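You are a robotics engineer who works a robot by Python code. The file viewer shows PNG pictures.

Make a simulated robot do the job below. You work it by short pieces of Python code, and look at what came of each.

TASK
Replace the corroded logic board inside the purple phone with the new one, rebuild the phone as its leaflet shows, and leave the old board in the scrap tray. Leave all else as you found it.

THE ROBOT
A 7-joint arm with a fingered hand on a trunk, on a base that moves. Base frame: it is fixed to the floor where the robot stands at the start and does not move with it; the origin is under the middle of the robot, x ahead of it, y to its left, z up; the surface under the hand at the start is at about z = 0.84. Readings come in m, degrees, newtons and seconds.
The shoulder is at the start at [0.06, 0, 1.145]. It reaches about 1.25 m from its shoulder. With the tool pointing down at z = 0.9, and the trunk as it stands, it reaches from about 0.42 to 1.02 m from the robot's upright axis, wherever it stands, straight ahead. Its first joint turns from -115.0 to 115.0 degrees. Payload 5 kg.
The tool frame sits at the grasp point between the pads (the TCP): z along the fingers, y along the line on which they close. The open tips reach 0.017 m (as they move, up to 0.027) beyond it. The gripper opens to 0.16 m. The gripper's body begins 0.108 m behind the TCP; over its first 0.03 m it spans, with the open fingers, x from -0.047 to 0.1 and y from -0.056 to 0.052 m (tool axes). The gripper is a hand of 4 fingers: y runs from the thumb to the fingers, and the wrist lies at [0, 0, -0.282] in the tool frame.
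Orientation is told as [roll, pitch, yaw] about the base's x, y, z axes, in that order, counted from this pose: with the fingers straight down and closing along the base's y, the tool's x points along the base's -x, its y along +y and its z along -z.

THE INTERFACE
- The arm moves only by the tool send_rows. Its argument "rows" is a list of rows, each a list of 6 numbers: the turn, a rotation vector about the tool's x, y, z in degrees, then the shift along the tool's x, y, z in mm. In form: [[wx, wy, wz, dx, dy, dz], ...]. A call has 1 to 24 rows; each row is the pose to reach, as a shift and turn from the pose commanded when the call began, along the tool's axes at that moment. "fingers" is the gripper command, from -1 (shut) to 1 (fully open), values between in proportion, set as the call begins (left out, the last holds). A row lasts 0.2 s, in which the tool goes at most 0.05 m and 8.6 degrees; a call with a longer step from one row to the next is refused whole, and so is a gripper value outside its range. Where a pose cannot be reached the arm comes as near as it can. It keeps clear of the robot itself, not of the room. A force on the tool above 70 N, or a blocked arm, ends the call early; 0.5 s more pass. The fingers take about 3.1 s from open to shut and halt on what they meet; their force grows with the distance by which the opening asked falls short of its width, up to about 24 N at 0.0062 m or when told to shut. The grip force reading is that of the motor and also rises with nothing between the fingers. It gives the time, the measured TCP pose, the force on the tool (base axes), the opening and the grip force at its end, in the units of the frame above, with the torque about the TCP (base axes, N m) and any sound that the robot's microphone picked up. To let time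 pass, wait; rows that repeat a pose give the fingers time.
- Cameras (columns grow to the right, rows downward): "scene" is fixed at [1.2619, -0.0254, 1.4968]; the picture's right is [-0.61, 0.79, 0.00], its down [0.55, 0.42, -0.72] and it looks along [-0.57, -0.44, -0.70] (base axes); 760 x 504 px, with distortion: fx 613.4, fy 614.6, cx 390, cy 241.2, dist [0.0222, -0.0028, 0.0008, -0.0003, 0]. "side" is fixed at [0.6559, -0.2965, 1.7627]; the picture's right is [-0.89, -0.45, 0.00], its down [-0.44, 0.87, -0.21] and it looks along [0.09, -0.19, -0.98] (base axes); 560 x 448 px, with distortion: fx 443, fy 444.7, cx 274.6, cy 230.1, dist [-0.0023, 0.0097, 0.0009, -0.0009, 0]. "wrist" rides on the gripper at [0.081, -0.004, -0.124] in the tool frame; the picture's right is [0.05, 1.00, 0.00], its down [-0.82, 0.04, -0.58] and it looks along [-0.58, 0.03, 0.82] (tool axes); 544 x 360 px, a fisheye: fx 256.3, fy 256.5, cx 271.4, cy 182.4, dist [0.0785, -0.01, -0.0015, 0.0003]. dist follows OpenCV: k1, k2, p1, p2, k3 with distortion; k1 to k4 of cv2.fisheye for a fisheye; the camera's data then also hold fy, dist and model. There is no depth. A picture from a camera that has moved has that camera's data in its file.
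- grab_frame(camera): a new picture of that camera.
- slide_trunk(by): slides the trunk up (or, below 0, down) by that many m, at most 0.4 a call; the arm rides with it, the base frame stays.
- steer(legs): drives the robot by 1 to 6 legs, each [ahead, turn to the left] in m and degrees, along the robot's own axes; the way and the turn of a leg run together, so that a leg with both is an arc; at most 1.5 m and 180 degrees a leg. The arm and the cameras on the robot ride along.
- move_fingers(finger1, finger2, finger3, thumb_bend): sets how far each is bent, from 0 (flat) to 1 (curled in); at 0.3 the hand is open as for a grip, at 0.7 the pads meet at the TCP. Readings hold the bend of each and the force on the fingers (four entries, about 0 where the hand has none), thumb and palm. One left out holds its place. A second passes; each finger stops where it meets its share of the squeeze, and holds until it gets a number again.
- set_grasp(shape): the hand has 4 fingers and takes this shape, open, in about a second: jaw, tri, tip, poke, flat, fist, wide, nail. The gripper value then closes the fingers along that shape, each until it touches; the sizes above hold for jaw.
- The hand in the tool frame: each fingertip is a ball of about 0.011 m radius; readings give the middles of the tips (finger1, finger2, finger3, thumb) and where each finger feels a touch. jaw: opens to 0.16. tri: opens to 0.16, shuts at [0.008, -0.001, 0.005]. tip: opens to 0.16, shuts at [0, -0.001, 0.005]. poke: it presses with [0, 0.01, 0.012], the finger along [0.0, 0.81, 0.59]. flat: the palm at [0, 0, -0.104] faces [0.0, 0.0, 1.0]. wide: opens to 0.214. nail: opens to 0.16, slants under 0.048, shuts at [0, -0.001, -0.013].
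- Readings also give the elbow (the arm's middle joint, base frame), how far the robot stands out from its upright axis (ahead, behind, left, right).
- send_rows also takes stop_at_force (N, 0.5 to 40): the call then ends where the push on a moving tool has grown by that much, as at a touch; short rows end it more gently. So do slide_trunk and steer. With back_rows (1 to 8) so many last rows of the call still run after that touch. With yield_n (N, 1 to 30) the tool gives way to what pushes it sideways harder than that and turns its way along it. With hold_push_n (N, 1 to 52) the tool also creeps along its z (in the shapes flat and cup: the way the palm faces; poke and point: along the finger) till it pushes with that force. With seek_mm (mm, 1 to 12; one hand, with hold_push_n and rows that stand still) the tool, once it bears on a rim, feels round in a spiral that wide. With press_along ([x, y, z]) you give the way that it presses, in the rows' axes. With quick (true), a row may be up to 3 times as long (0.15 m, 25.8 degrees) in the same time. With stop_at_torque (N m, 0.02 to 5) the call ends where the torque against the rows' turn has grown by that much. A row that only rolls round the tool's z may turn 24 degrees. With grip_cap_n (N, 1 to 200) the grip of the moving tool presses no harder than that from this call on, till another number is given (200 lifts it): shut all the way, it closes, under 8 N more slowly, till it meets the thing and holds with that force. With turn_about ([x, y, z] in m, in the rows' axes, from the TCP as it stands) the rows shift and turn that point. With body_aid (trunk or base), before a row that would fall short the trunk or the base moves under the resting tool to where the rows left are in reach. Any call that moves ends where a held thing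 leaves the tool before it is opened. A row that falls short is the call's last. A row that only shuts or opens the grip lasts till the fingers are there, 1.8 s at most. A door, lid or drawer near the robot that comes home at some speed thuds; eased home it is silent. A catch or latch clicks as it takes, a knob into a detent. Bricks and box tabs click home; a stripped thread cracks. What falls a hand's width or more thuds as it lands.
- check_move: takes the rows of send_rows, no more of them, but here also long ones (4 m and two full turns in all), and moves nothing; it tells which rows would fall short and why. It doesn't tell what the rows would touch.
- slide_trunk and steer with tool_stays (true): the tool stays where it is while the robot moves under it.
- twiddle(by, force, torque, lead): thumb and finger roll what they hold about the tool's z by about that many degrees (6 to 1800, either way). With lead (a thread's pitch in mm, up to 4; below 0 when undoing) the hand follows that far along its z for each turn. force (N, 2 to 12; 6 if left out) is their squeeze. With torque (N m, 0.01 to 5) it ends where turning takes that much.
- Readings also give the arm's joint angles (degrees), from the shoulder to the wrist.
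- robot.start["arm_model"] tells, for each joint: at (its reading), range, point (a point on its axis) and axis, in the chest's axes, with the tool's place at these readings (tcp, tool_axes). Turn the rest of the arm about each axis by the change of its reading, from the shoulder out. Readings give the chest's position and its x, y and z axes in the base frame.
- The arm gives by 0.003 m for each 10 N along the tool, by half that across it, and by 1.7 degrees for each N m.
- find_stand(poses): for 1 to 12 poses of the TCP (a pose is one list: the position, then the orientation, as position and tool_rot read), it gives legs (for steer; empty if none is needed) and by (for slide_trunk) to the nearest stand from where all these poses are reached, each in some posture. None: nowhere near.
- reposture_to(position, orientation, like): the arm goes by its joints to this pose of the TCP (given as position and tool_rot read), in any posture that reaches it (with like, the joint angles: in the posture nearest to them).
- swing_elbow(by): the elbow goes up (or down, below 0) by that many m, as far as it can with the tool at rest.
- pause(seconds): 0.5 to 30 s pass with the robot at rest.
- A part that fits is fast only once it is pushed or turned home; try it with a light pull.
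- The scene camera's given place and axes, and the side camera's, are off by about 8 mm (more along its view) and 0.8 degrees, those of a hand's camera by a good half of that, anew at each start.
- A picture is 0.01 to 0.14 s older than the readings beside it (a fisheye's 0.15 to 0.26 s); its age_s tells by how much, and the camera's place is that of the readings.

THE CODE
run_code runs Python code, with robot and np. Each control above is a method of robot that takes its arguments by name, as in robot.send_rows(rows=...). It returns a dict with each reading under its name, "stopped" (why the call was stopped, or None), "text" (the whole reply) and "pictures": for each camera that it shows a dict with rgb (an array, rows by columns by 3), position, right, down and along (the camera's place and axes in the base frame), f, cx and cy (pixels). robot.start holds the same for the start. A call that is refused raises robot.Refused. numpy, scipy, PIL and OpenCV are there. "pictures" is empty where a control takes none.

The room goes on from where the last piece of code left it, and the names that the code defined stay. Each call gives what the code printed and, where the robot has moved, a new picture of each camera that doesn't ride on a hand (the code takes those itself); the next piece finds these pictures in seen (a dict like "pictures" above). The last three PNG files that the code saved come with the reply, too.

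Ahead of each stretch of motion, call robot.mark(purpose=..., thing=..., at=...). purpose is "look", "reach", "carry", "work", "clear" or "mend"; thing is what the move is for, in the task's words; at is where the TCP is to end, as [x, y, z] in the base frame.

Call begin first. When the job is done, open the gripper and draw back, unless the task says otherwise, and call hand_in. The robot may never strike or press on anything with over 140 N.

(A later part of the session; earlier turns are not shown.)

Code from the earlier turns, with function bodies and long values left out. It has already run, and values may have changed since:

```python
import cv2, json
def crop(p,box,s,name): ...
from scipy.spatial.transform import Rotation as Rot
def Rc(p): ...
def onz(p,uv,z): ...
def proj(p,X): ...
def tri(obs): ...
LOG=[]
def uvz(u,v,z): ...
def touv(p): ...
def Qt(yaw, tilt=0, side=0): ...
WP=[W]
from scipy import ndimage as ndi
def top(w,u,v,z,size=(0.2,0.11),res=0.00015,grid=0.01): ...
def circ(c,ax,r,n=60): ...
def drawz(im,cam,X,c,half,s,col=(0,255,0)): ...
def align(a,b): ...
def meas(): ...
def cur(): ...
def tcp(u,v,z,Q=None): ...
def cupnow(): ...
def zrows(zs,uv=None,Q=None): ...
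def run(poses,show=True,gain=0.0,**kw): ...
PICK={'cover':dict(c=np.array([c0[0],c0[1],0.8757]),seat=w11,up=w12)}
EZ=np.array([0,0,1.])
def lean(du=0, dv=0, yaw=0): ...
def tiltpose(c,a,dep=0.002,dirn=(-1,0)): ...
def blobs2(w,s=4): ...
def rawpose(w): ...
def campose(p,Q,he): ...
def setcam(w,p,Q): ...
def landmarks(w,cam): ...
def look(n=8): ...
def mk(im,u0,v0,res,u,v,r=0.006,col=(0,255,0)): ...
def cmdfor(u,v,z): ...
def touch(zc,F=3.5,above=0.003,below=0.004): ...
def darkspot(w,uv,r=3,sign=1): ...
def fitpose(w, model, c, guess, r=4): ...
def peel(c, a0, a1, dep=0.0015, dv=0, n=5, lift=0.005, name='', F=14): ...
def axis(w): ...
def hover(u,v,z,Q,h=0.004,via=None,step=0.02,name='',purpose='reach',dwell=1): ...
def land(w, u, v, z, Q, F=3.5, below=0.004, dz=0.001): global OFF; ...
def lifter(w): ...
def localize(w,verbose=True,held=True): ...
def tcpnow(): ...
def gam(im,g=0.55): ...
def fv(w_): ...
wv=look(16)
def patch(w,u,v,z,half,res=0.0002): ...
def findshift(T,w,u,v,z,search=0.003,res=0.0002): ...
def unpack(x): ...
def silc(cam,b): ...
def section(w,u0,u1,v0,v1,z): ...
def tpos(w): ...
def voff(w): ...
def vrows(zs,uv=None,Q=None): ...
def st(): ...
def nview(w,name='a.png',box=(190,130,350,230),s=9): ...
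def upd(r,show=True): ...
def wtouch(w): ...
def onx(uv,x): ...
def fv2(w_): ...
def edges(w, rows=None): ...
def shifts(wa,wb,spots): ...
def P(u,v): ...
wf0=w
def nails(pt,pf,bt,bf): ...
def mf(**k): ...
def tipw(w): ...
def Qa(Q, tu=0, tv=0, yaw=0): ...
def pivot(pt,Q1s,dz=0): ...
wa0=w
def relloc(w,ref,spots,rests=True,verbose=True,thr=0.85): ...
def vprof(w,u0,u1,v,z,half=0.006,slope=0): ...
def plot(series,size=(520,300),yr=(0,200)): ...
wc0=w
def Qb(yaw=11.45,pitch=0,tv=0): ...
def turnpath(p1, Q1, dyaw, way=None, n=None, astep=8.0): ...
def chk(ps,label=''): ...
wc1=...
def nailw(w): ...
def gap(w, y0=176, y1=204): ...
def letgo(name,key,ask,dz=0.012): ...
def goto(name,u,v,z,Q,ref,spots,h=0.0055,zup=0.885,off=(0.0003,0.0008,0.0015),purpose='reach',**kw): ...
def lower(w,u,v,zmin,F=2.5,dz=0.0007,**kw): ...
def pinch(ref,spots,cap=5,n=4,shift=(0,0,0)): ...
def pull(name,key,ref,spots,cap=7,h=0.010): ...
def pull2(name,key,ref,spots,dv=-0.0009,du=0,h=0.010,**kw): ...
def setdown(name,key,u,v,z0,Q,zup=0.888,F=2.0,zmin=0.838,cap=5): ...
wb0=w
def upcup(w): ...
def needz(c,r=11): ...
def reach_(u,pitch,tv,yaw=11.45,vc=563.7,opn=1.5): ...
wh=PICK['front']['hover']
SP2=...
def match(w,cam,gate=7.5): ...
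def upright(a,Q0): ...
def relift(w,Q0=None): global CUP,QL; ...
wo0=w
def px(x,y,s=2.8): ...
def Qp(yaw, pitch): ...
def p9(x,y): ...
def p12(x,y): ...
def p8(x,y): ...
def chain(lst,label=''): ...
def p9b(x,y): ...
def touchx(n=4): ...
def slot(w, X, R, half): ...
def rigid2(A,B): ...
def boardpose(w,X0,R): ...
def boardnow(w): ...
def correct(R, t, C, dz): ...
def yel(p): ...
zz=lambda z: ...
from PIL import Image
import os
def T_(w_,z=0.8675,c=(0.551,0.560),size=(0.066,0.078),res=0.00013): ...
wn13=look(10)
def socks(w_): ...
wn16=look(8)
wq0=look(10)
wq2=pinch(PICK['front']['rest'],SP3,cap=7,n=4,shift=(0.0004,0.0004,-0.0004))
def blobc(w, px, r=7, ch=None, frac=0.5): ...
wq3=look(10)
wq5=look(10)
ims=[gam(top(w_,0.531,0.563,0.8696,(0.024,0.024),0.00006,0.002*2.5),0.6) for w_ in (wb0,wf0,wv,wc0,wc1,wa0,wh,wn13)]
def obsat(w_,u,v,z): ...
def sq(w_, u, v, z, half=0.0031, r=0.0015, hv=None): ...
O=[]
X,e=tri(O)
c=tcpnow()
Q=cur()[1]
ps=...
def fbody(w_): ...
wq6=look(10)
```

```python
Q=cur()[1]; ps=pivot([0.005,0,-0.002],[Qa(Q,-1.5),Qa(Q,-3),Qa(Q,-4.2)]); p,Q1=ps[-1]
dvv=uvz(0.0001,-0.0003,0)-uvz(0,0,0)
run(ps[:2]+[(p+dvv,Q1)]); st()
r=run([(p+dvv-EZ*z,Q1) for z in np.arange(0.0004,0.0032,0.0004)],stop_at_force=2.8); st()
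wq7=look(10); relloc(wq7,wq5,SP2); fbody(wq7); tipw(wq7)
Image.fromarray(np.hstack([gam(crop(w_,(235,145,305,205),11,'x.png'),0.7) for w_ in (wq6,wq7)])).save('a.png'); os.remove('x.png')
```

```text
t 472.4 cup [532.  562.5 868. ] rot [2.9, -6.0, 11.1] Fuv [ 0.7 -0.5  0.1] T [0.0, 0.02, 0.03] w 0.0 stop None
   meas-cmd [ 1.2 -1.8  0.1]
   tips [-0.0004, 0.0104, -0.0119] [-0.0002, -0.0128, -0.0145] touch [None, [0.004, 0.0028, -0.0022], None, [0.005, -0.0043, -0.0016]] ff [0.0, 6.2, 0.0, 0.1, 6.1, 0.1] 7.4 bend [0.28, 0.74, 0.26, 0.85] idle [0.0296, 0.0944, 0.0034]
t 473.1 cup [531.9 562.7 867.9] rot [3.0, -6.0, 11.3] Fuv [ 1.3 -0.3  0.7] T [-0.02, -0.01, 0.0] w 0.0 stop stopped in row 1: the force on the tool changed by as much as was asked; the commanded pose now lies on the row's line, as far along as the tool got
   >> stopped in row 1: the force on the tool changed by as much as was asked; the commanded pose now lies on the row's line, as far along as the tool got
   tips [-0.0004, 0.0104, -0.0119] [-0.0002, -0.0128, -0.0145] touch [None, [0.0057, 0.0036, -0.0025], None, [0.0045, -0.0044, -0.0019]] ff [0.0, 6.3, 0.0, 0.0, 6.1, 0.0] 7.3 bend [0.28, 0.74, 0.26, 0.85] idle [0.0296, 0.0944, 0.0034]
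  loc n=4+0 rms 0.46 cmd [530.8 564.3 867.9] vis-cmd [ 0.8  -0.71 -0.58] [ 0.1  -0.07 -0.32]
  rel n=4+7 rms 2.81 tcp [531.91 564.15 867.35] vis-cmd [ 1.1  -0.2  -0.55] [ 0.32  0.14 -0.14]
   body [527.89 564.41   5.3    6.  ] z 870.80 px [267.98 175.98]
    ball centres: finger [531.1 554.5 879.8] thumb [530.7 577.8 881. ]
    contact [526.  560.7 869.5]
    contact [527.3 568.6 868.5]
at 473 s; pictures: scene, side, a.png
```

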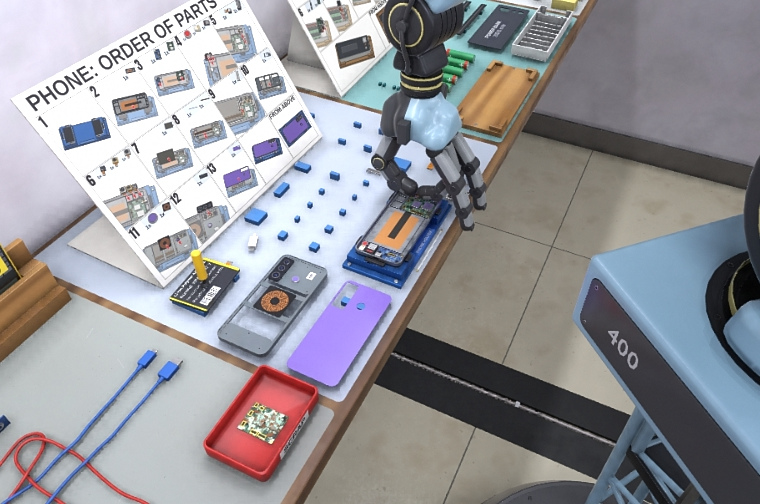

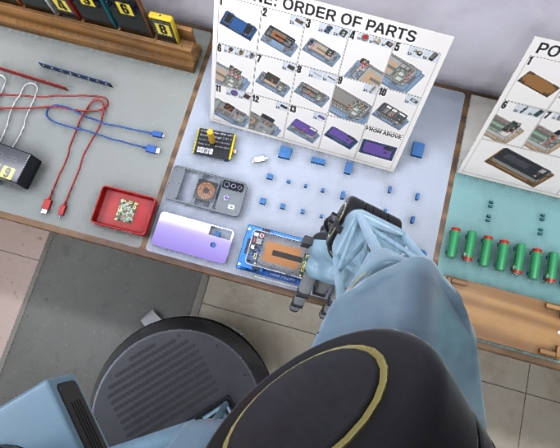

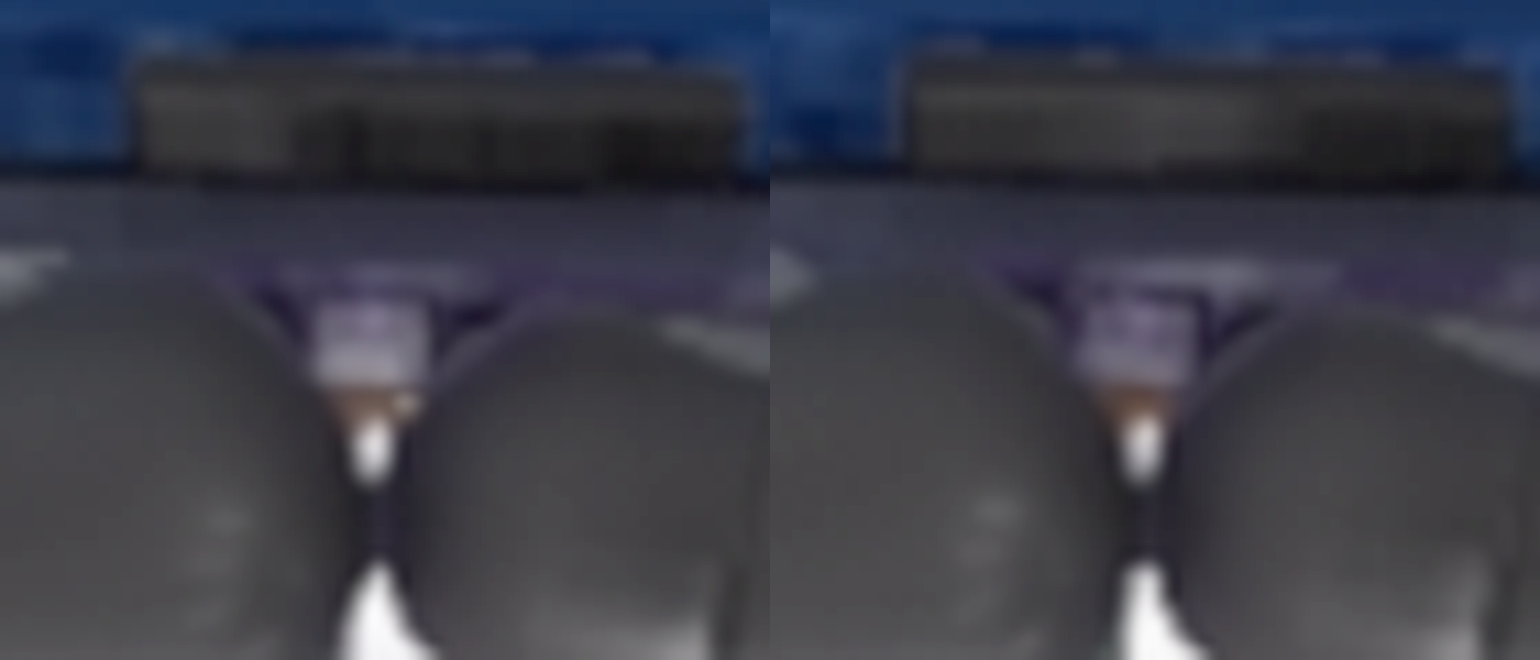

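```python
c=tcpnow(); Q=cur()[1]
ps=[(uvz(c[0]+du*1e-3,c[1]+dv*1e-3,c[2]+dz*1e-3),Q) for du,dv,dz in [(0,-0.4,0.0),(0,-0.5,-0.4),(0,-0.5,-0.9),(0,-0.5,-1.3),(0,-0.5,-1.3),(0,-0.5,-1.3)]]
r=run(ps); st()
wq8=look(10); relloc(wq8,wq5,SP2); fbody(wq8); tipw(wq8)
Image.fromarray(np.hstack([gam(crop(w_,(235,145,305,205),11,'x.png'),0.7) for w_ in (wq7,wq8)])).save('a.png'); os.remove('x.png')
```

```text
t 474.4 cup [533.1 562.1 865.8] rot [3.0, -5.9, 11.3] Fuv [1.6 2.3 2.2] T [0.0, 0.07, 0.01] w 0.0 stop None
   >> mean force: [2.02, -1.77, 3.05]
   meas-cmd [ 2.1 -2.1 -1.4]
   tips [-0.0004, 0.0104, -0.0119] [-0.0002, -0.0128, -0.0145] touch [None, [0.0044, 0.0031, -0.0016], None, [0.0045, -0.0057, -0.0021]] ff [0.0, 6.1, 0.1, 0.0, 9.3, 0.0] 6.4 bend [0.28, 0.74, 0.26, 0.85] idle [0.0296, 0.0944, 0.0034]
  loc n=4+0 rms 0.27 cmd [530.8 563.8 866.6] vis-cmd [ 0.89 -0.63  0.39] [ 0.04 -0.06 -0.3 ]
  rel n=4+6 rms 1.71 tcp [531.94 563.73 867.02] vis-cmd [ 1.14 -0.12  0.42] [ 0.28  0.13 -0.09]
   body [528.05 564.4    5.3    5.9 ] z 870.47 px [268.38 176.28]
    ball centres: finger [531.1 554.  879.5] thumb [530.7 577.3 880.7]
    contact [527.4 560.7 868.4]
    contact [527.3 569.5 868.3]
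at 474 s; pictures: scene, side, a.png
```

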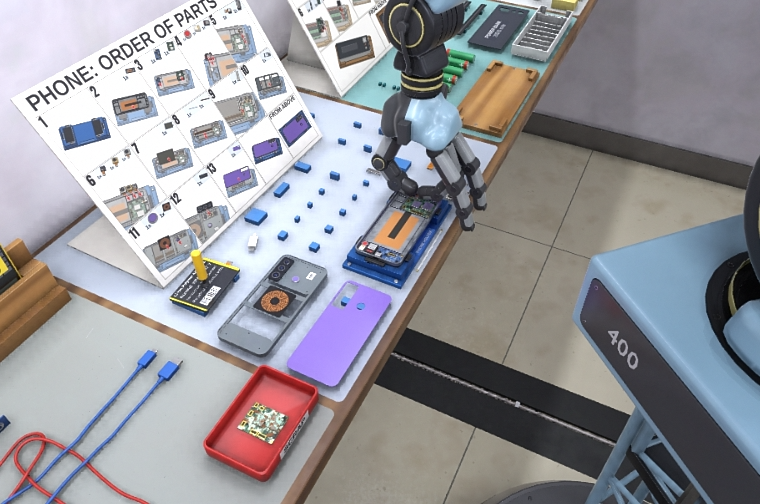

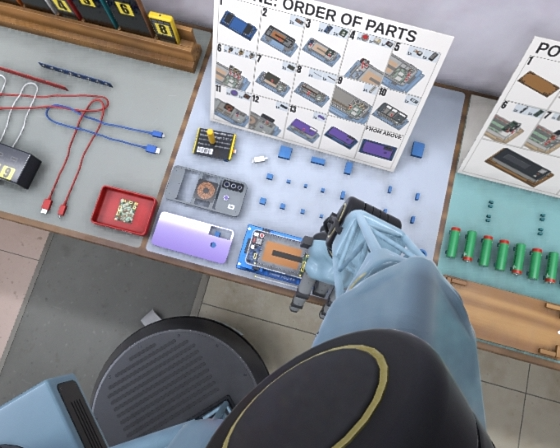

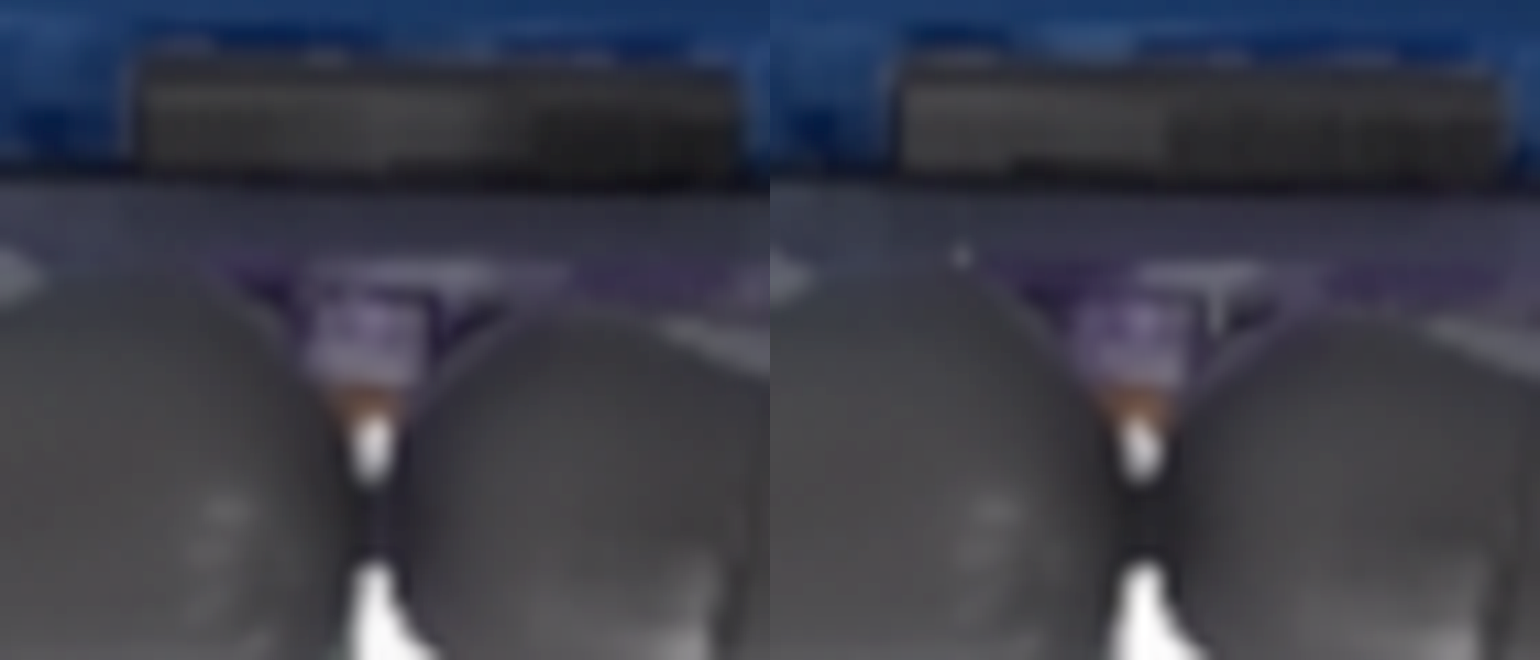

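```python
c=tcpnow(); Q=cur()[1]; robot.mark(purpose='mend',thing='front camera',at=list(uvz(0.5333,0.5637,0.868)))
def rel(L,c=None,Q=None):
    c=tcpnow() if c is None else c; Q=cur()[1] if Q is None else Q
    return [(uvz(c[0]+du*1e-3,c[1]+dv*1e-3,c[2]+dz*1e-3),Q) for du,dv,dz in L]
run(rel([(0.1,0.1,0.7)]*2))
r=run(rel([(0,0,0),(0,0,0),(0.6,0,0.4),(1.3,0,0.8),(1.3,0,0.8)]),fingers=fv(0.0035),grip_cap_n=200); st()
wq9=look(10); relloc(wq9,wq5,SP2); tipw(wq9); print(np.round(np.array(sq(wq9,0.5275,0.564,0.87066))*1000,2))
ims=[gam(top(w_,0.531,0.563,0.87066,(0.024,0.024),0.00005,0.005),0.6) for w_ in (WP[126],wq8,wq9)]
Image.fromarray(np.hstack(ims)).save('a.png')
```

```text
t 474.9 cup [533.1 562.1 865.9] rot [3.0, -5.9, 11.3] Fuv [1.2 2.5 0.7] T [-0.03, -0.03, 0.05] w 0.0 stop None
   meas-cmd [ 2.  -2.2 -1.6]
t 476.5 cup [533.4 561.9 865.9] rot [3.0, -5.9, 11.2] Fuv [ 0.5  0.2 -0.1] T [0.01, 0.03, -0.02] w 0.0035 stop None
   meas-cmd [ 1.2 -2.1 -2.2]
   tips [-0.0001, 0.0117, -0.0127] [0.0004, -0.0151, -0.0139] touch None ff [0.0, 0.3, 0.0, 0.0, 0.2, 0.0] 0.2 bend [0.26, 0.74, 0.25, 0.6] idle [0.0305, 0.0956, 0.0035]
  loc n=4+0 rms 0.52 cmd [532.2 563.9 868.1] vis-cmd [-0.33 -0.91 -1.26] [ 0.05 -0.08 -0.29]
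  rel n=4+7 rms 2.65 tcp [532.13 563.47 867.13] vis-cmd [-0.08 -0.48 -0.97] [ 0.3   0.2  -0.13]
    ball centres: finger [530.9 552.5 880.4] thumb [530.4 579.3 880. ]
[528.8  563.75   6.     6.5 ]
at 477 s; pictures: scene, side, a.png
```

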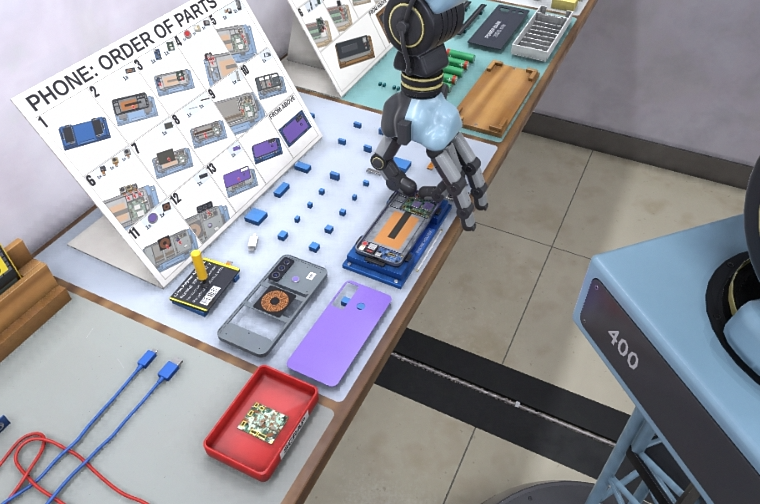

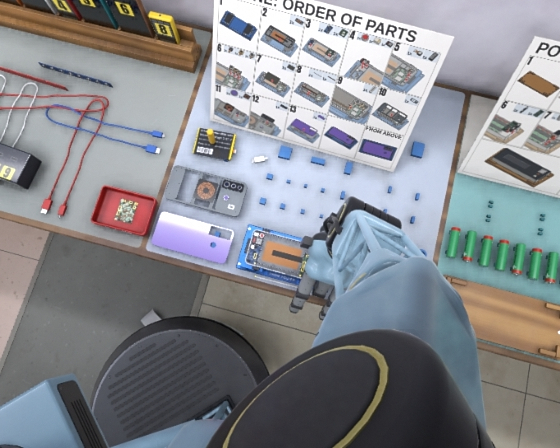

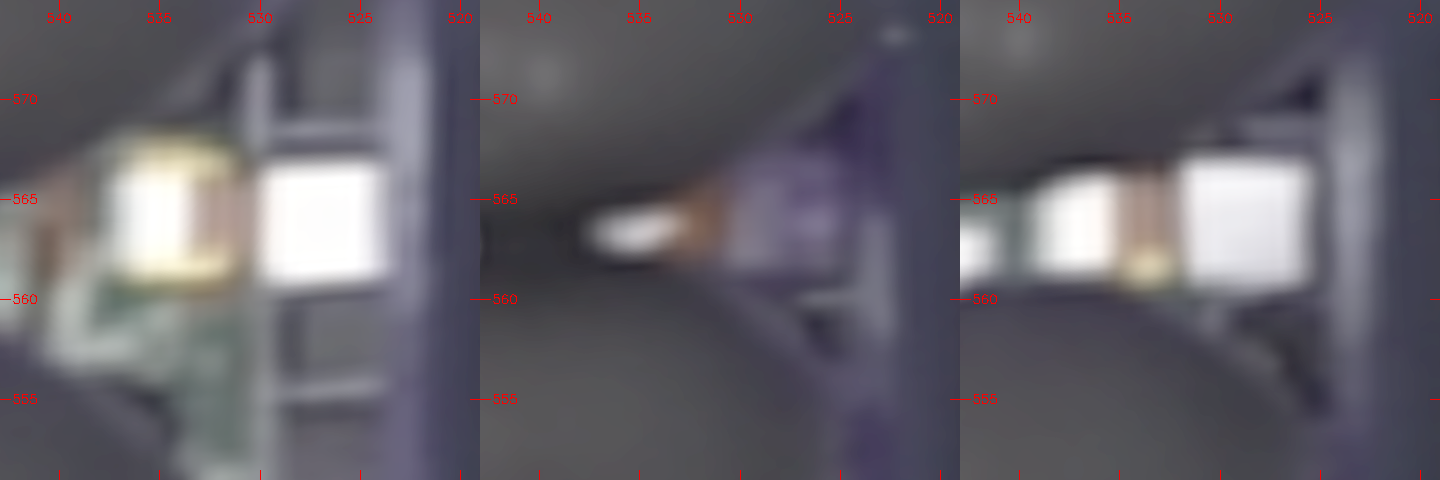

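```python
robot.mark(purpose='work',thing='front camera',at=list(uvz(0.533,0.5574,0.870)))
r=run(rel([(0.3,0,2),(0.8,0,5),(1.2,-2.5,6.5),(1.2,-5.5,6.0),(1.2,-5.8,4.8),(1.2,-5.8,4.8)])); st()
wq10=look(10); relloc(wq10,WP[126],SP2); nailw(wq10); print(np.round(np.array(sq(wq10,0.528,0.564,0.87066))*1000,2))
ims=[gam(top(w_,0.531,0.563,0.87066,(0.024,0.024),0.00005,0.005),0.6) for w_ in (WP[126],wq9,wq10)]
Image.fromarray(np.hstack(ims)).save('a.png')
```

```text
t 477.8 cup [534.  555.9 872.8] rot [3.0, -5.9, 11.2] Fuv [-0.4 -0.2  0.3] T [-0.02, 0.01, 0.02] w 0.0029 stop None
   meas-cmd [ 0.6 -2.3 -0.1]
   tips [-0.0001, 0.0117, -0.0127] [0.0, -0.0136, -0.0141] touch None ff [0.1, 0.1, 0.1, 0.2, 0.1, 0.0] 0.1 bend [0.02, 0.74, 0.02, 0.85] idle [0.0299, 0.124, -0.0159]
  loc n=3+0 rms 0.61 cmd [533.4 558.2 872.9] vis-cmd [-0.18 -0.14  0.24] [-0.01 -0.07 -0.25]
  rel n=3+8 rms 3.51 tcp [533.43 558.34 873.13] vis-cmd [0.03 0.19 0.23] [-0.01  0.2  -0.19]
    nails: thumb [533.3 562.8 874.2] finger [533.2 555.2 875.7]
[527.95 563.9    5.7    5.8 ]
at 478 s; pictures: scene, side, a.png
```

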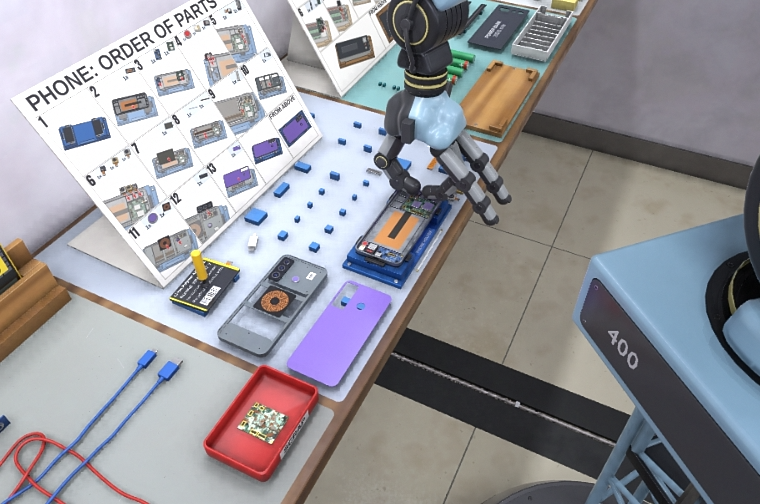

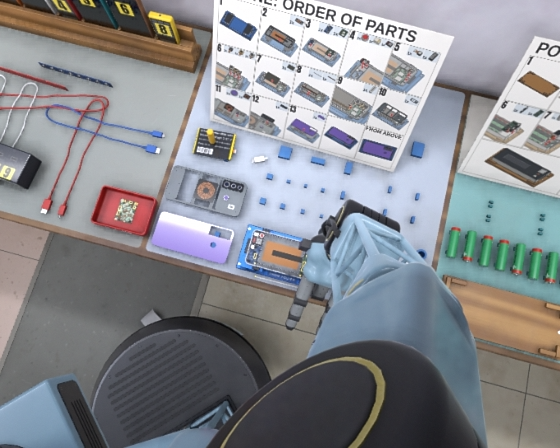

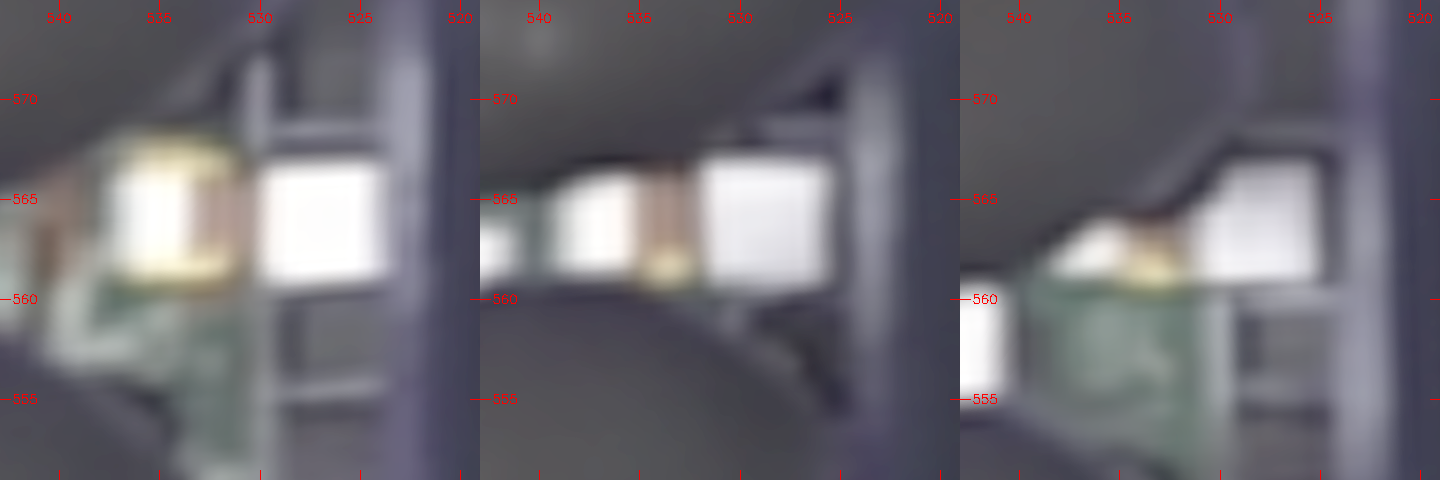

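```python
r=run(rel([(-0.3,0.6,-0.6*k) for k in range(1,10)]),stop_at_force=3.0); st()
wq11=look(10); relloc(wq11,WP[126],SP2); nailw(wq11); tipw(wq11)
ims=[gam(top(w_,0.531,0.563,0.87066,(0.024,0.024),0.00005,0.005),0.6) for w_ in (WP[126],wq10,wq11)]
Image.fromarray(np.hstack(ims)).save('a.png')
```

```text
t 480.0 cup [533.4 556.6 867.9] rot [2.9, -5.8, 11.2] Fuv [-0.5  0.4  2.2] T [-0.03, 0.02, 0.0] w 0.0037 stop None
   >> heard: snap
   meas-cmd [ 0.4 -2.3 -0.3]
   tips [-0.0001, 0.0117, -0.0127] [0.0, -0.0136, -0.0141] touch [None, None, None, [0.0081, -0.0077, -0.0022]] ff [0.0, 0.0, 0.0, 0.0, 2.3, 0.1] 0.1 bend [0.01, 0.74, 0.02, 0.86] idle [0.0299, 0.1255, -0.0143]
  loc n=4+0 rms 0.76 cmd [533.1 558.8 867.5] vis-cmd [ 0.05 -0.95  0.66] [ 0.05 -0.1  -0.32]
  rel n=4+6 rms 2.68 tcp [533.13 558.08 868.12] vis-cmd [ 0.03 -0.67  0.62] [ 0.09  0.03 -0.18]
    nails: thumb [533.  562.5 869.2] finger [532.9 554.9 870.7]
    ball centres: finger [531.9 547.1 881.4] thumb [531.7 572.4 881.4]
    contact [524.9 565.9 869.1]
at 480 s; pictures: scene, side, a.png
```

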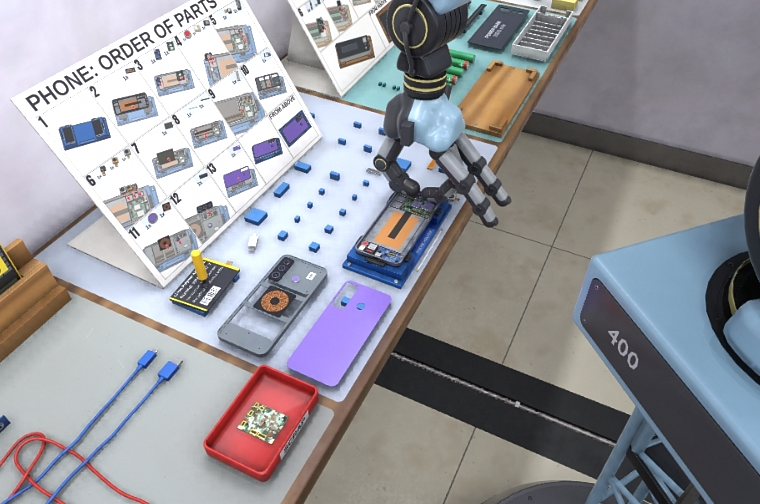

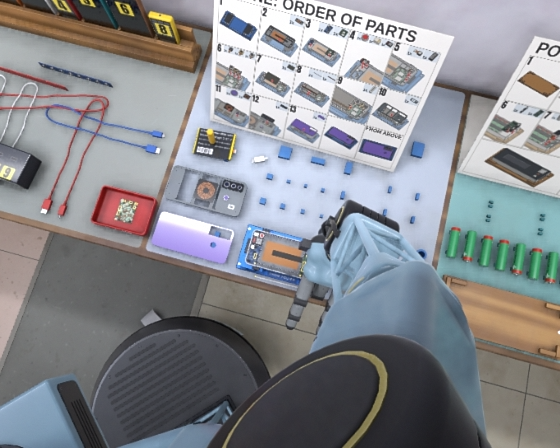

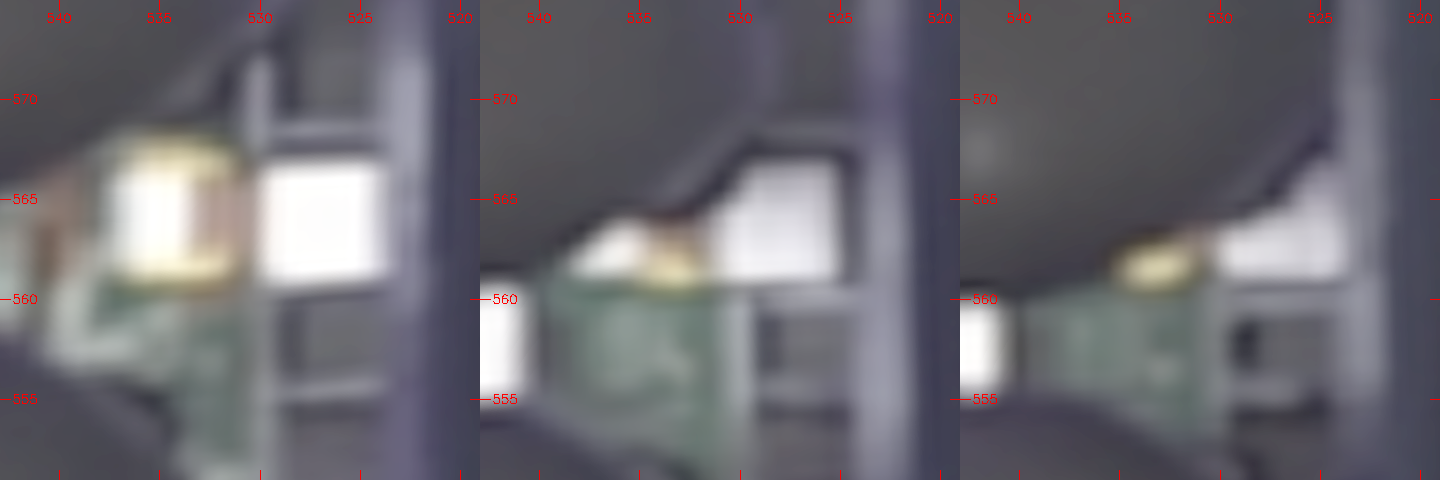

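```python
for nm in ('QC1','QC2','QF2'): print(nm,Rot.from_matrix(globals()[nm]@Qt(11.45).T).as_rotvec(degrees=True).round(2), np.round(touv(globals()[nm][:,2]),3))
rowsI=[]
for key in ('small','mid','big'):
    P_=PICK[key]; print(key,'touch',P_['touch'],'tips',P_['tips'][1],P_['tips'][3],'resttips',P_['resttips'][1],P_['resttips'][3])
    for k in ['hover','seat','up','rest','left']: print('   ',k,(tpos(P_[k])*1000).round(2),np.round(touv(P_[k]['vis'][1][:,2]),3))
    rowsI.append(np.hstack([gam(crop(P_[k],(230,135,310,215),4,'x.png'),0.7) for k in ['hover','seat','up','rest','left']]))
Image.fromarray(np.vstack(rowsI)).save('a.png'); os.remove('x.png')
Image.fromarray(np.vstack([gam(top(w_,0.46,0.52,0.847,(0.10,0.05),0.00007),0.7) for w_ in (wq10,wn16)])).save('b.png')
for r in LOG:
    if 195<r['clock']<275: print(r['clock'],(touv(np.array(r['position']))*1000).round(1),r['width'],r['finger_force'],r['force'])
```

```text
QC1 [-2.94 -0.6  -0.  ] [ 0.     0.052 -0.999]
QC2 [-4.9  -0.99  0.  ] [ 0.     0.087 -0.996]
QF2 [ 4.92 -9.2   0.26] [ 0.173 -0.052 -0.983]
small touch [None, [0.0021, 0.0019, -0.0024], None, [0.0018, -0.0063, -0.0015]] tips [0.0001, 0.0089, -0.0121] [0.0003, -0.0135, -0.0142] resttips [-0.0003, 0.01, -0.0116] [-0.0001, -0.0131, -0.0136]
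    hover [533.94 585.05 874.04] [-0.005  0.085 -0.996]
    seat [536.54 584.4  868.17] [-0.007  0.088 -0.996]
    up [535.2  583.   876.79] [-0.003  0.086 -0.996]
    rest [440.16 524.48 843.62] [-0.002  0.086 -0.996]
    left [440.31 524.1  856.87] [-0.002  0.087 -0.996]
mid touch [None, [0.0025, 0.0044, -0.0007], None, [0.001, -0.0077, -0.002]] tips [0.0001, 0.0117, -0.011] [0.0003, -0.0144, -0.0144] resttips [0.0, 0.0058, -0.014] [0.0004, -0.0115, -0.015]
    hover [548.04 583.19 871.06] [-0.001  0.05  -0.999]
    seat [548.76 583.8  868.02] [-0.007  0.087 -0.996]
    up [549.27 583.02 876.36] [-0.005  0.088 -0.996]
    rest [459.53 521.43 842.31] [-0.004  0.086 -0.996]
    left [459.35 522.07 853.49] [-0.005  0.088 -0.996]
big touch [None, [0.0007, 0.0057, -0.0018], None, [0.0004, -0.0096, -0.0022]] tips [0.0003, 0.0133, -0.012] [0.0005, -0.0158, -0.0137] resttips [-0.0005, 0.0115, -0.0118] [0.0005, -0.0158, -0.0137]
    hover [562.02 583.72 879.35] [-0.003  0.086 -0.996]
    seat [562.79 584.28 867.86] [ 0.001  0.053 -0.999]
    up [561.88 584.19 876.61] [-0.     0.054 -0.999]
    rest [481.67 522.39 842.92] [-0.     0.052 -0.999]
    left [482.85 520.42 854.56] [-0.001  0.052 -0.999]
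197.8 [561.2 586.7 891.3] 0.0108 0.1 [-0.4, -0.2, 0.2]
198.9 [560.8 587.5 876.6] 0.0108 0.1 [-0.7, 0.7, -0.3]
202.1 [561.7 586.8 868.7] 0.0113 0.1 [0.1, -0.5, 2.3]
203.7 [562.9 584.8 868.2] 0.0 7.9 [-1.3, 2.5, 1.3]
205.5 [562.7 586.4 887.3] 0.0 8.2 [-0.8, 1.0, 0.1]
207.9 [562.  585.9 886. ] 0.0 7.9 [0.2, -0.2, 0.0]
213.2 [562.8 583.8 897.1] 0.0104 0.2 [-0.3, 0.4, 0.0]
214.3 [561.2 582.8 878.9] 0.0104 0.1 [-1.7, -1.1, -0.1]
215.8 [564.3 584.1 875.3] 0.0071 0.0 [-0.4, 0.0, 0.0]
218.8 [562.7 584.4 867.9] 0.0072 0.1 [-0.4, -0.5, 2.6]
219.9 [562.5 582.7 868.5] 0.0064 0.1 [0.0, -2.0, 4.1]
220.8 [564.6 582.6 869.4] 0.0069 0.0 [-0.4, -1.9, 0.4]
221.8 [564.4 583.  868.9] 0.007 0.1 [1.1, -2.5, 1.7]
222.7 [562.5 584.5 868.6] 0.0062 0.0 [1.3, -2.2, 2.0]
224.3 [562.4 584.4 868.4] 0.0049 4.5 [2.5, 0.0, 0.0]
226.2 [563.8 582.6 879.2] 0.0045 7.6 [-1.0, -0.1, 0.0]
228.5 [482.7 521.5 850.7] 0.0045 6.8 [-0.6, 0.9, 0.0]
231.1 [481.9 521.1 842.9] 0.005 7.3 [-0.4, 0.6, -0.2]
232.7 [482.6 520.2 853.2] 0.0077 0.0 [0.4, -0.8, -1.2]
234.8 [548.1 582.3 870.5] 0.0077 0.0 [0.6, 0.8, 1.0]
237.3 [548.5 583.3 868.2] 0.0085 0.1 [-0.6, -0.6, 1.9]
238.8 [549.2 582.7 868.3] 0.0019 4.6 [0.6, -0.8, 3.3]
240.0 [548.4 584.  869.4] 0.0002 6.8 [1.4, -3.9, 0.4]
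241.2 [548.8 581.  871.5] 0.0074 0.0 [0.7, -0.7, 0.0]
243.0 [549.4 583.2 867.2] 0.0077 0.0 [1.3, -0.8, 1.2]
244.5 [549.3 583.2 867.7] 0.0019 11.3 [0.6, -0.4, 3.0]
246.7 [549.9 583.6 878.3] 0.001 10.8 [-0.4, -0.4, -0.7]
249.1 [460.1 519.3 848.3] 0.001 10.7 [-0.4, -0.3, 0.0]
251.5 [460.3 520.1 842.7] 0.0001 10.6 [0.4, 0.1, 0.2]
253.4 [460.6 520.5 854.9] 0.0069 0.0 [-0.9, -0.4, 0.2]
255.4 [533.5 582.3 874.2] 0.0069 0.1 [-0.8, -0.4, -0.1]
258.0 [537.4 582.5 867.8] 0.0068 0.0 [0.1, 0.8, 1.5]
258.7 [537.1 583.3 868. ] 0.0068 0.2 [-0.5, 0.9, 0.0]
260.2 [536.1 583.1 868.9] 0.0001 11.0 [-0.1, -2.1, 1.1]
262.4 [536.6 583.3 878.1] 0.0 11.2 [-0.2, -0.4, 0.5]
264.8 [441.1 521.9 847.8] 0.0 4.9 [-0.1, -0.3, -0.1]
267.3 [440.5 523.1 844.1] 0.0 5.1 [0.9, 0.2, 0.7]
269.3 [441.8 521.2 859.1] 0.0056 0.1 [0.2, 0.5, 0.6]
271.1 [385.3 589.3 924.7] 0.0057 0.2 [0.7, -0.6, 0.4]
272.0 [385.4 589.6 924.5] 0.1589 0.0 [0.7, 0.3, 0.4]
at 480 s; pictures: a.png, b.png
```

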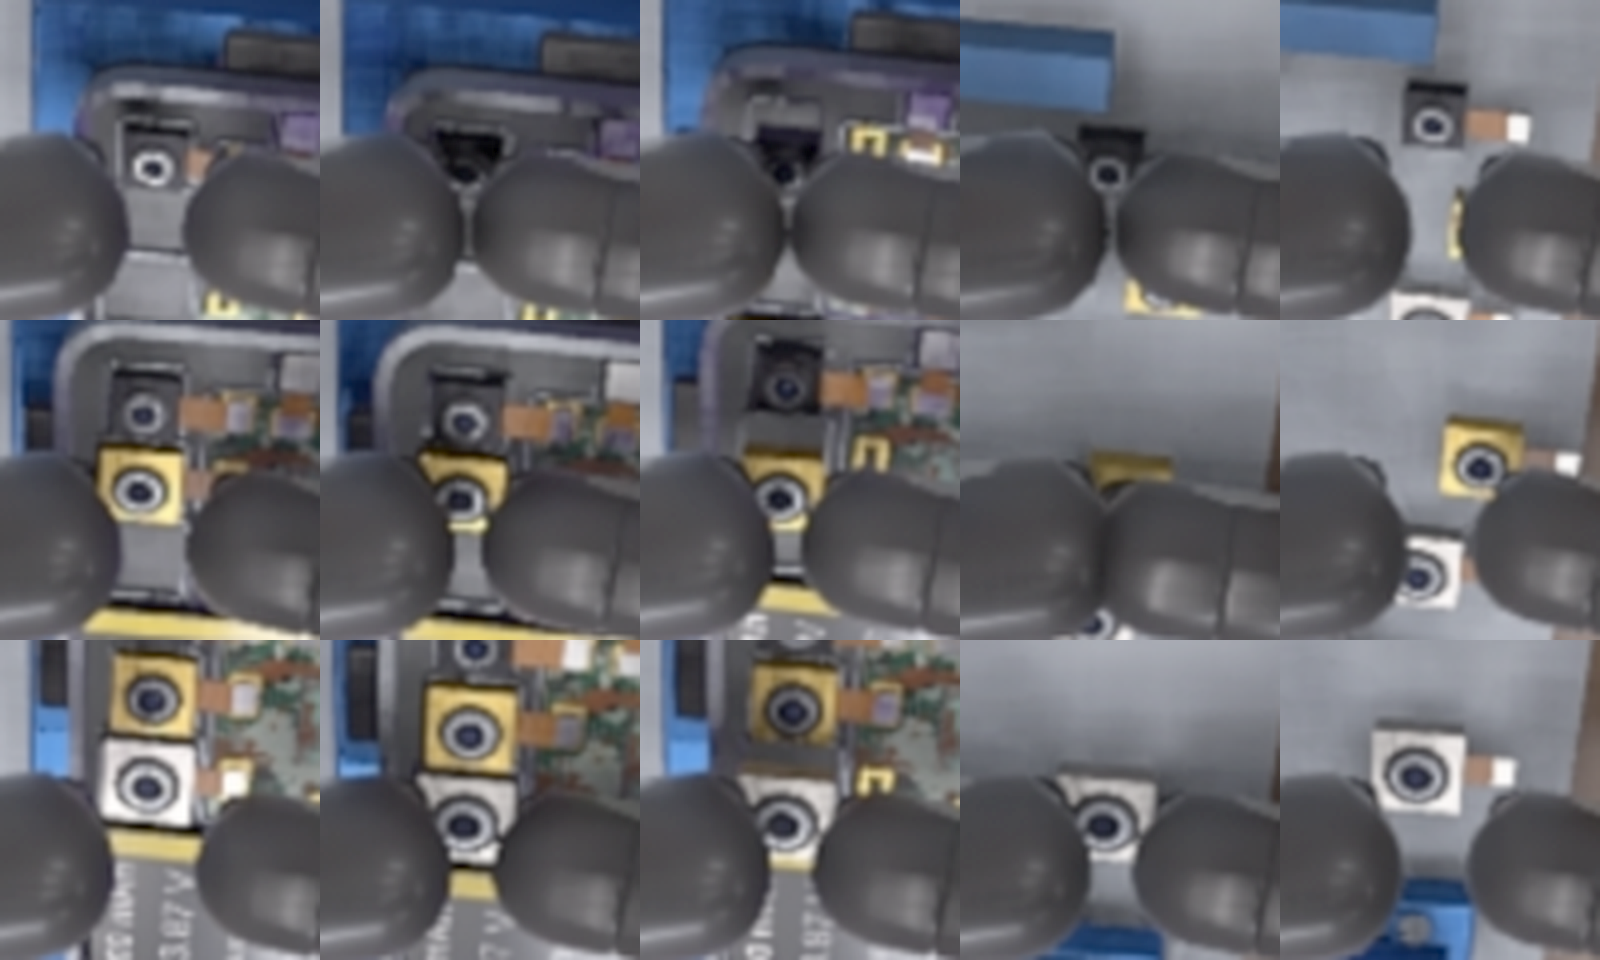

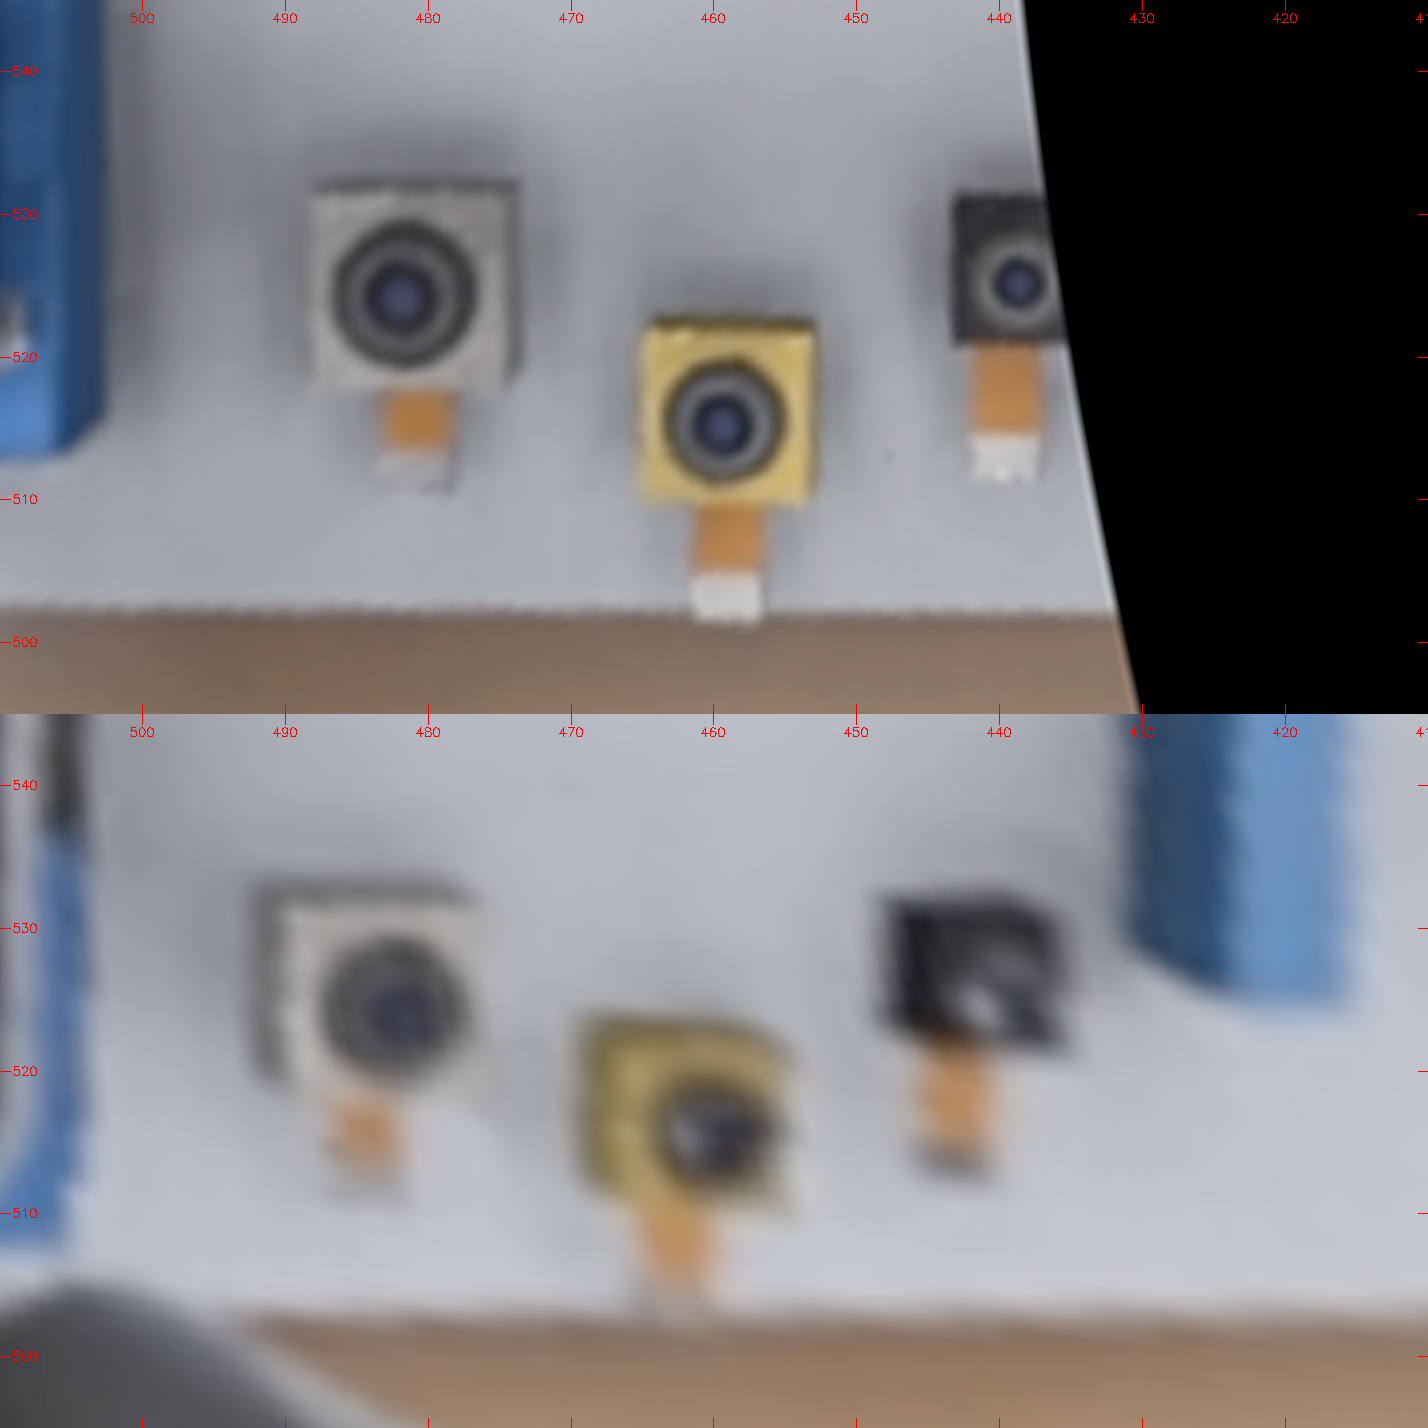

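```python
def lens(w_,u,v,z,r0,r1,search=0.003):
    # middle of a lens: dark core of radius r0 inside a lighter ring out to r1, in the rectified picture
    res=0.0001; n=int((r1+0.0004)/res); yy,xx=np.mgrid[-n:n+1,-n:n+1]; rr=np.hypot(xx,yy)*res
    T=ndi.gaussian_filter(np.where(rr<r0,0.,1.),3).astype(np.float32); Mk=(rr<r1).astype(np.float32)
    I=np.sqrt(np.maximum(patch(w_,u,v,z,n*res+search,res)[...,:2].mean(2),0)); T0=(T-(T*Mk).sum()/Mk.sum())*Mk
    num=cv2.matchTemplate(I,T0,cv2.TM_CCORR); s1=cv2.matchTemplate(I,Mk,cv2.TM_CCORR); s2=cv2.matchTemplate(I*I,Mk,cv2.TM_CCORR)
    m=num/np.sqrt(np.maximum(s2-s1*s1/Mk.sum(),1e-6)*(T0**2).sum()); y,x=np.unravel_index(m.argmax(),m.shape); k=(m.shape[0]-1)//2
    return u-(x-k)*res,v-(y-k)*res,float(m[y,x])
LR={'big':(0.0026,0.0039),'mid':(0.0021,0.0032),'small':(0.0016,0.0027)}
SEATG={'big':(0.5626,0.5856),'mid':(0.5475,0.5856),'small':(0.5347,0.5856)}; MATG={'big':(0.481,0.5245),'mid':(0.459,0.5155),'small':(0.4388,0.5255)}
LS={}; LM={}
for key in ('big','mid','small'):
    O=[]
    for nm,w_ in [('wv',wv),('wc0',wc0),('wc1',wc1),('wf0',wf0),('wa0',wa0),('bh',PICK['big']['hover']),('kh',PICK[key]['hover'])]:
        s=lens(w_,*SEATG[key],0.872,*LR[key])
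        if s[2]>0.75: O.append(obsat(w_,s[0],s[1],0.872)); print('  ',key,nm,np.round(np.array(s)*[1000,1000,1],2),(touv(w_['position'])*1000).round(0))
    X,e=tri(O); LS[key]=touv(X); print(key,'seat',(touv(X)*1000).round(2),np.abs(e).max())
    O=[]
    for nm,w_ in [('q10',wq10),('q3',wq3),('13',wn13),('16',wn16),('left',PICK['small']['left']),('wh',wh),('135',WP[135]),('wo0',wo0)]:
        q=proj(w_,uvz(*MATG[key],0.847))[0]
        if not(8<q[0]<536 and 5<q[1]<355): continue
        s=lens(w_,*MATG[key],0.847,*LR[key])
        if s[2]>0.75: O.append(obsat(w_,s[0],s[1],0.847)); print('  ',key,nm,np.round(np.array(s)*[1000,1000,1],2),(touv(w_['position'])*1000).round(0))
    X,e=tri(O); LM[key]=touv(X); print(key,'mat',(touv(X)*1000).round(2),np.abs(e).max())
```

```text
big wc0 [562.1  585.2    0.92] [ 646.  583. 1004.]
   big wc1 [562.9  585.3    0.91] [ 477.  576. 1005.]
   big wf0 [562.5  585.8    0.91] [ 615.  459. 1024.]
   big wa0 [562.4  585.8    0.88] [ 593.  430. 1009.]
   big bh [562.9  585.3    0.91] [ 477.  576. 1005.]
   big kh [562.9  585.3    0.91] [ 477.  576. 1005.]
big seat [562.56 585.25 872.56] 0.2
   big q10 [481.9 524.1   0.9] [437. 567. 990.]
   big q3 [482.3  524.     0.88] [430. 574. 984.]
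   big 13 [482.   523.8    0.91] [ 568.  626. 1052.]
   big 16 [481.9  524.1    0.87] [ 611.  625. 1039.]
   big left [482.1  524.2    0.92] [356. 516. 983.]
   big wh [481.9  523.7    0.91] [436. 582. 989.]
   big wo0 [482.2  523.6    0.91] [ 568.  640. 1049.]
big mat [482.04 523.99 847.14] 0.4
   mid wc0 [546.9  585.1    0.95] [ 646.  583. 1004.]
   mid wc1 [547.8 585.6   0.9] [ 477.  576. 1005.]
   mid bh [547.8 585.6   0.9] [ 477.  576. 1005.]
   mid kh [547.9  585.2    0.95] [463. 580. 997.]
mid seat [547.42 585.34 872.72] 0.4
   mid q10 [459.4  515.2    0.92] [437. 567. 990.]
   mid q3 [459.6  515.     0.93] [430. 574. 984.]
   mid 13 [459.7  515.3    0.93] [ 568.  626. 1052.]
   mid 16 [459.   515.2    0.82] [ 611.  625. 1039.]
   mid wh [459.3  514.8    0.97] [436. 582. 989.]
   mid wo0 [459.9  514.7    0.92] [ 568.  640. 1049.]
mid mat [459.49 515.04 847.01] 0.5
   small wc0 [533.6  585.     0.92] [ 646.  583. 1004.]
   small wc1 [534.6  585.3    0.96] [ 477.  576. 1005.]
   small bh [534.6  585.3    0.96] [ 477.  576. 1005.]
   small kh [535.   585.2    0.95] [ 450.  577. 1000.]
small seat [534.29 585.15 872.87] 0.2
   small 13 [438.5  524.6    0.85] [ 568.  626. 1052.]
   small left [438.6  525.2    0.96] [356. 516. 983.]
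   small wh [438.5  524.8    0.95] [436. 582. 989.]
   small wo0 [439.1  524.4    0.88] [ 568.  640. 1049.]
small mat [438.7  524.78 847.06] 0.7
at 480 s; pictures: none, as the robot has not moved
```

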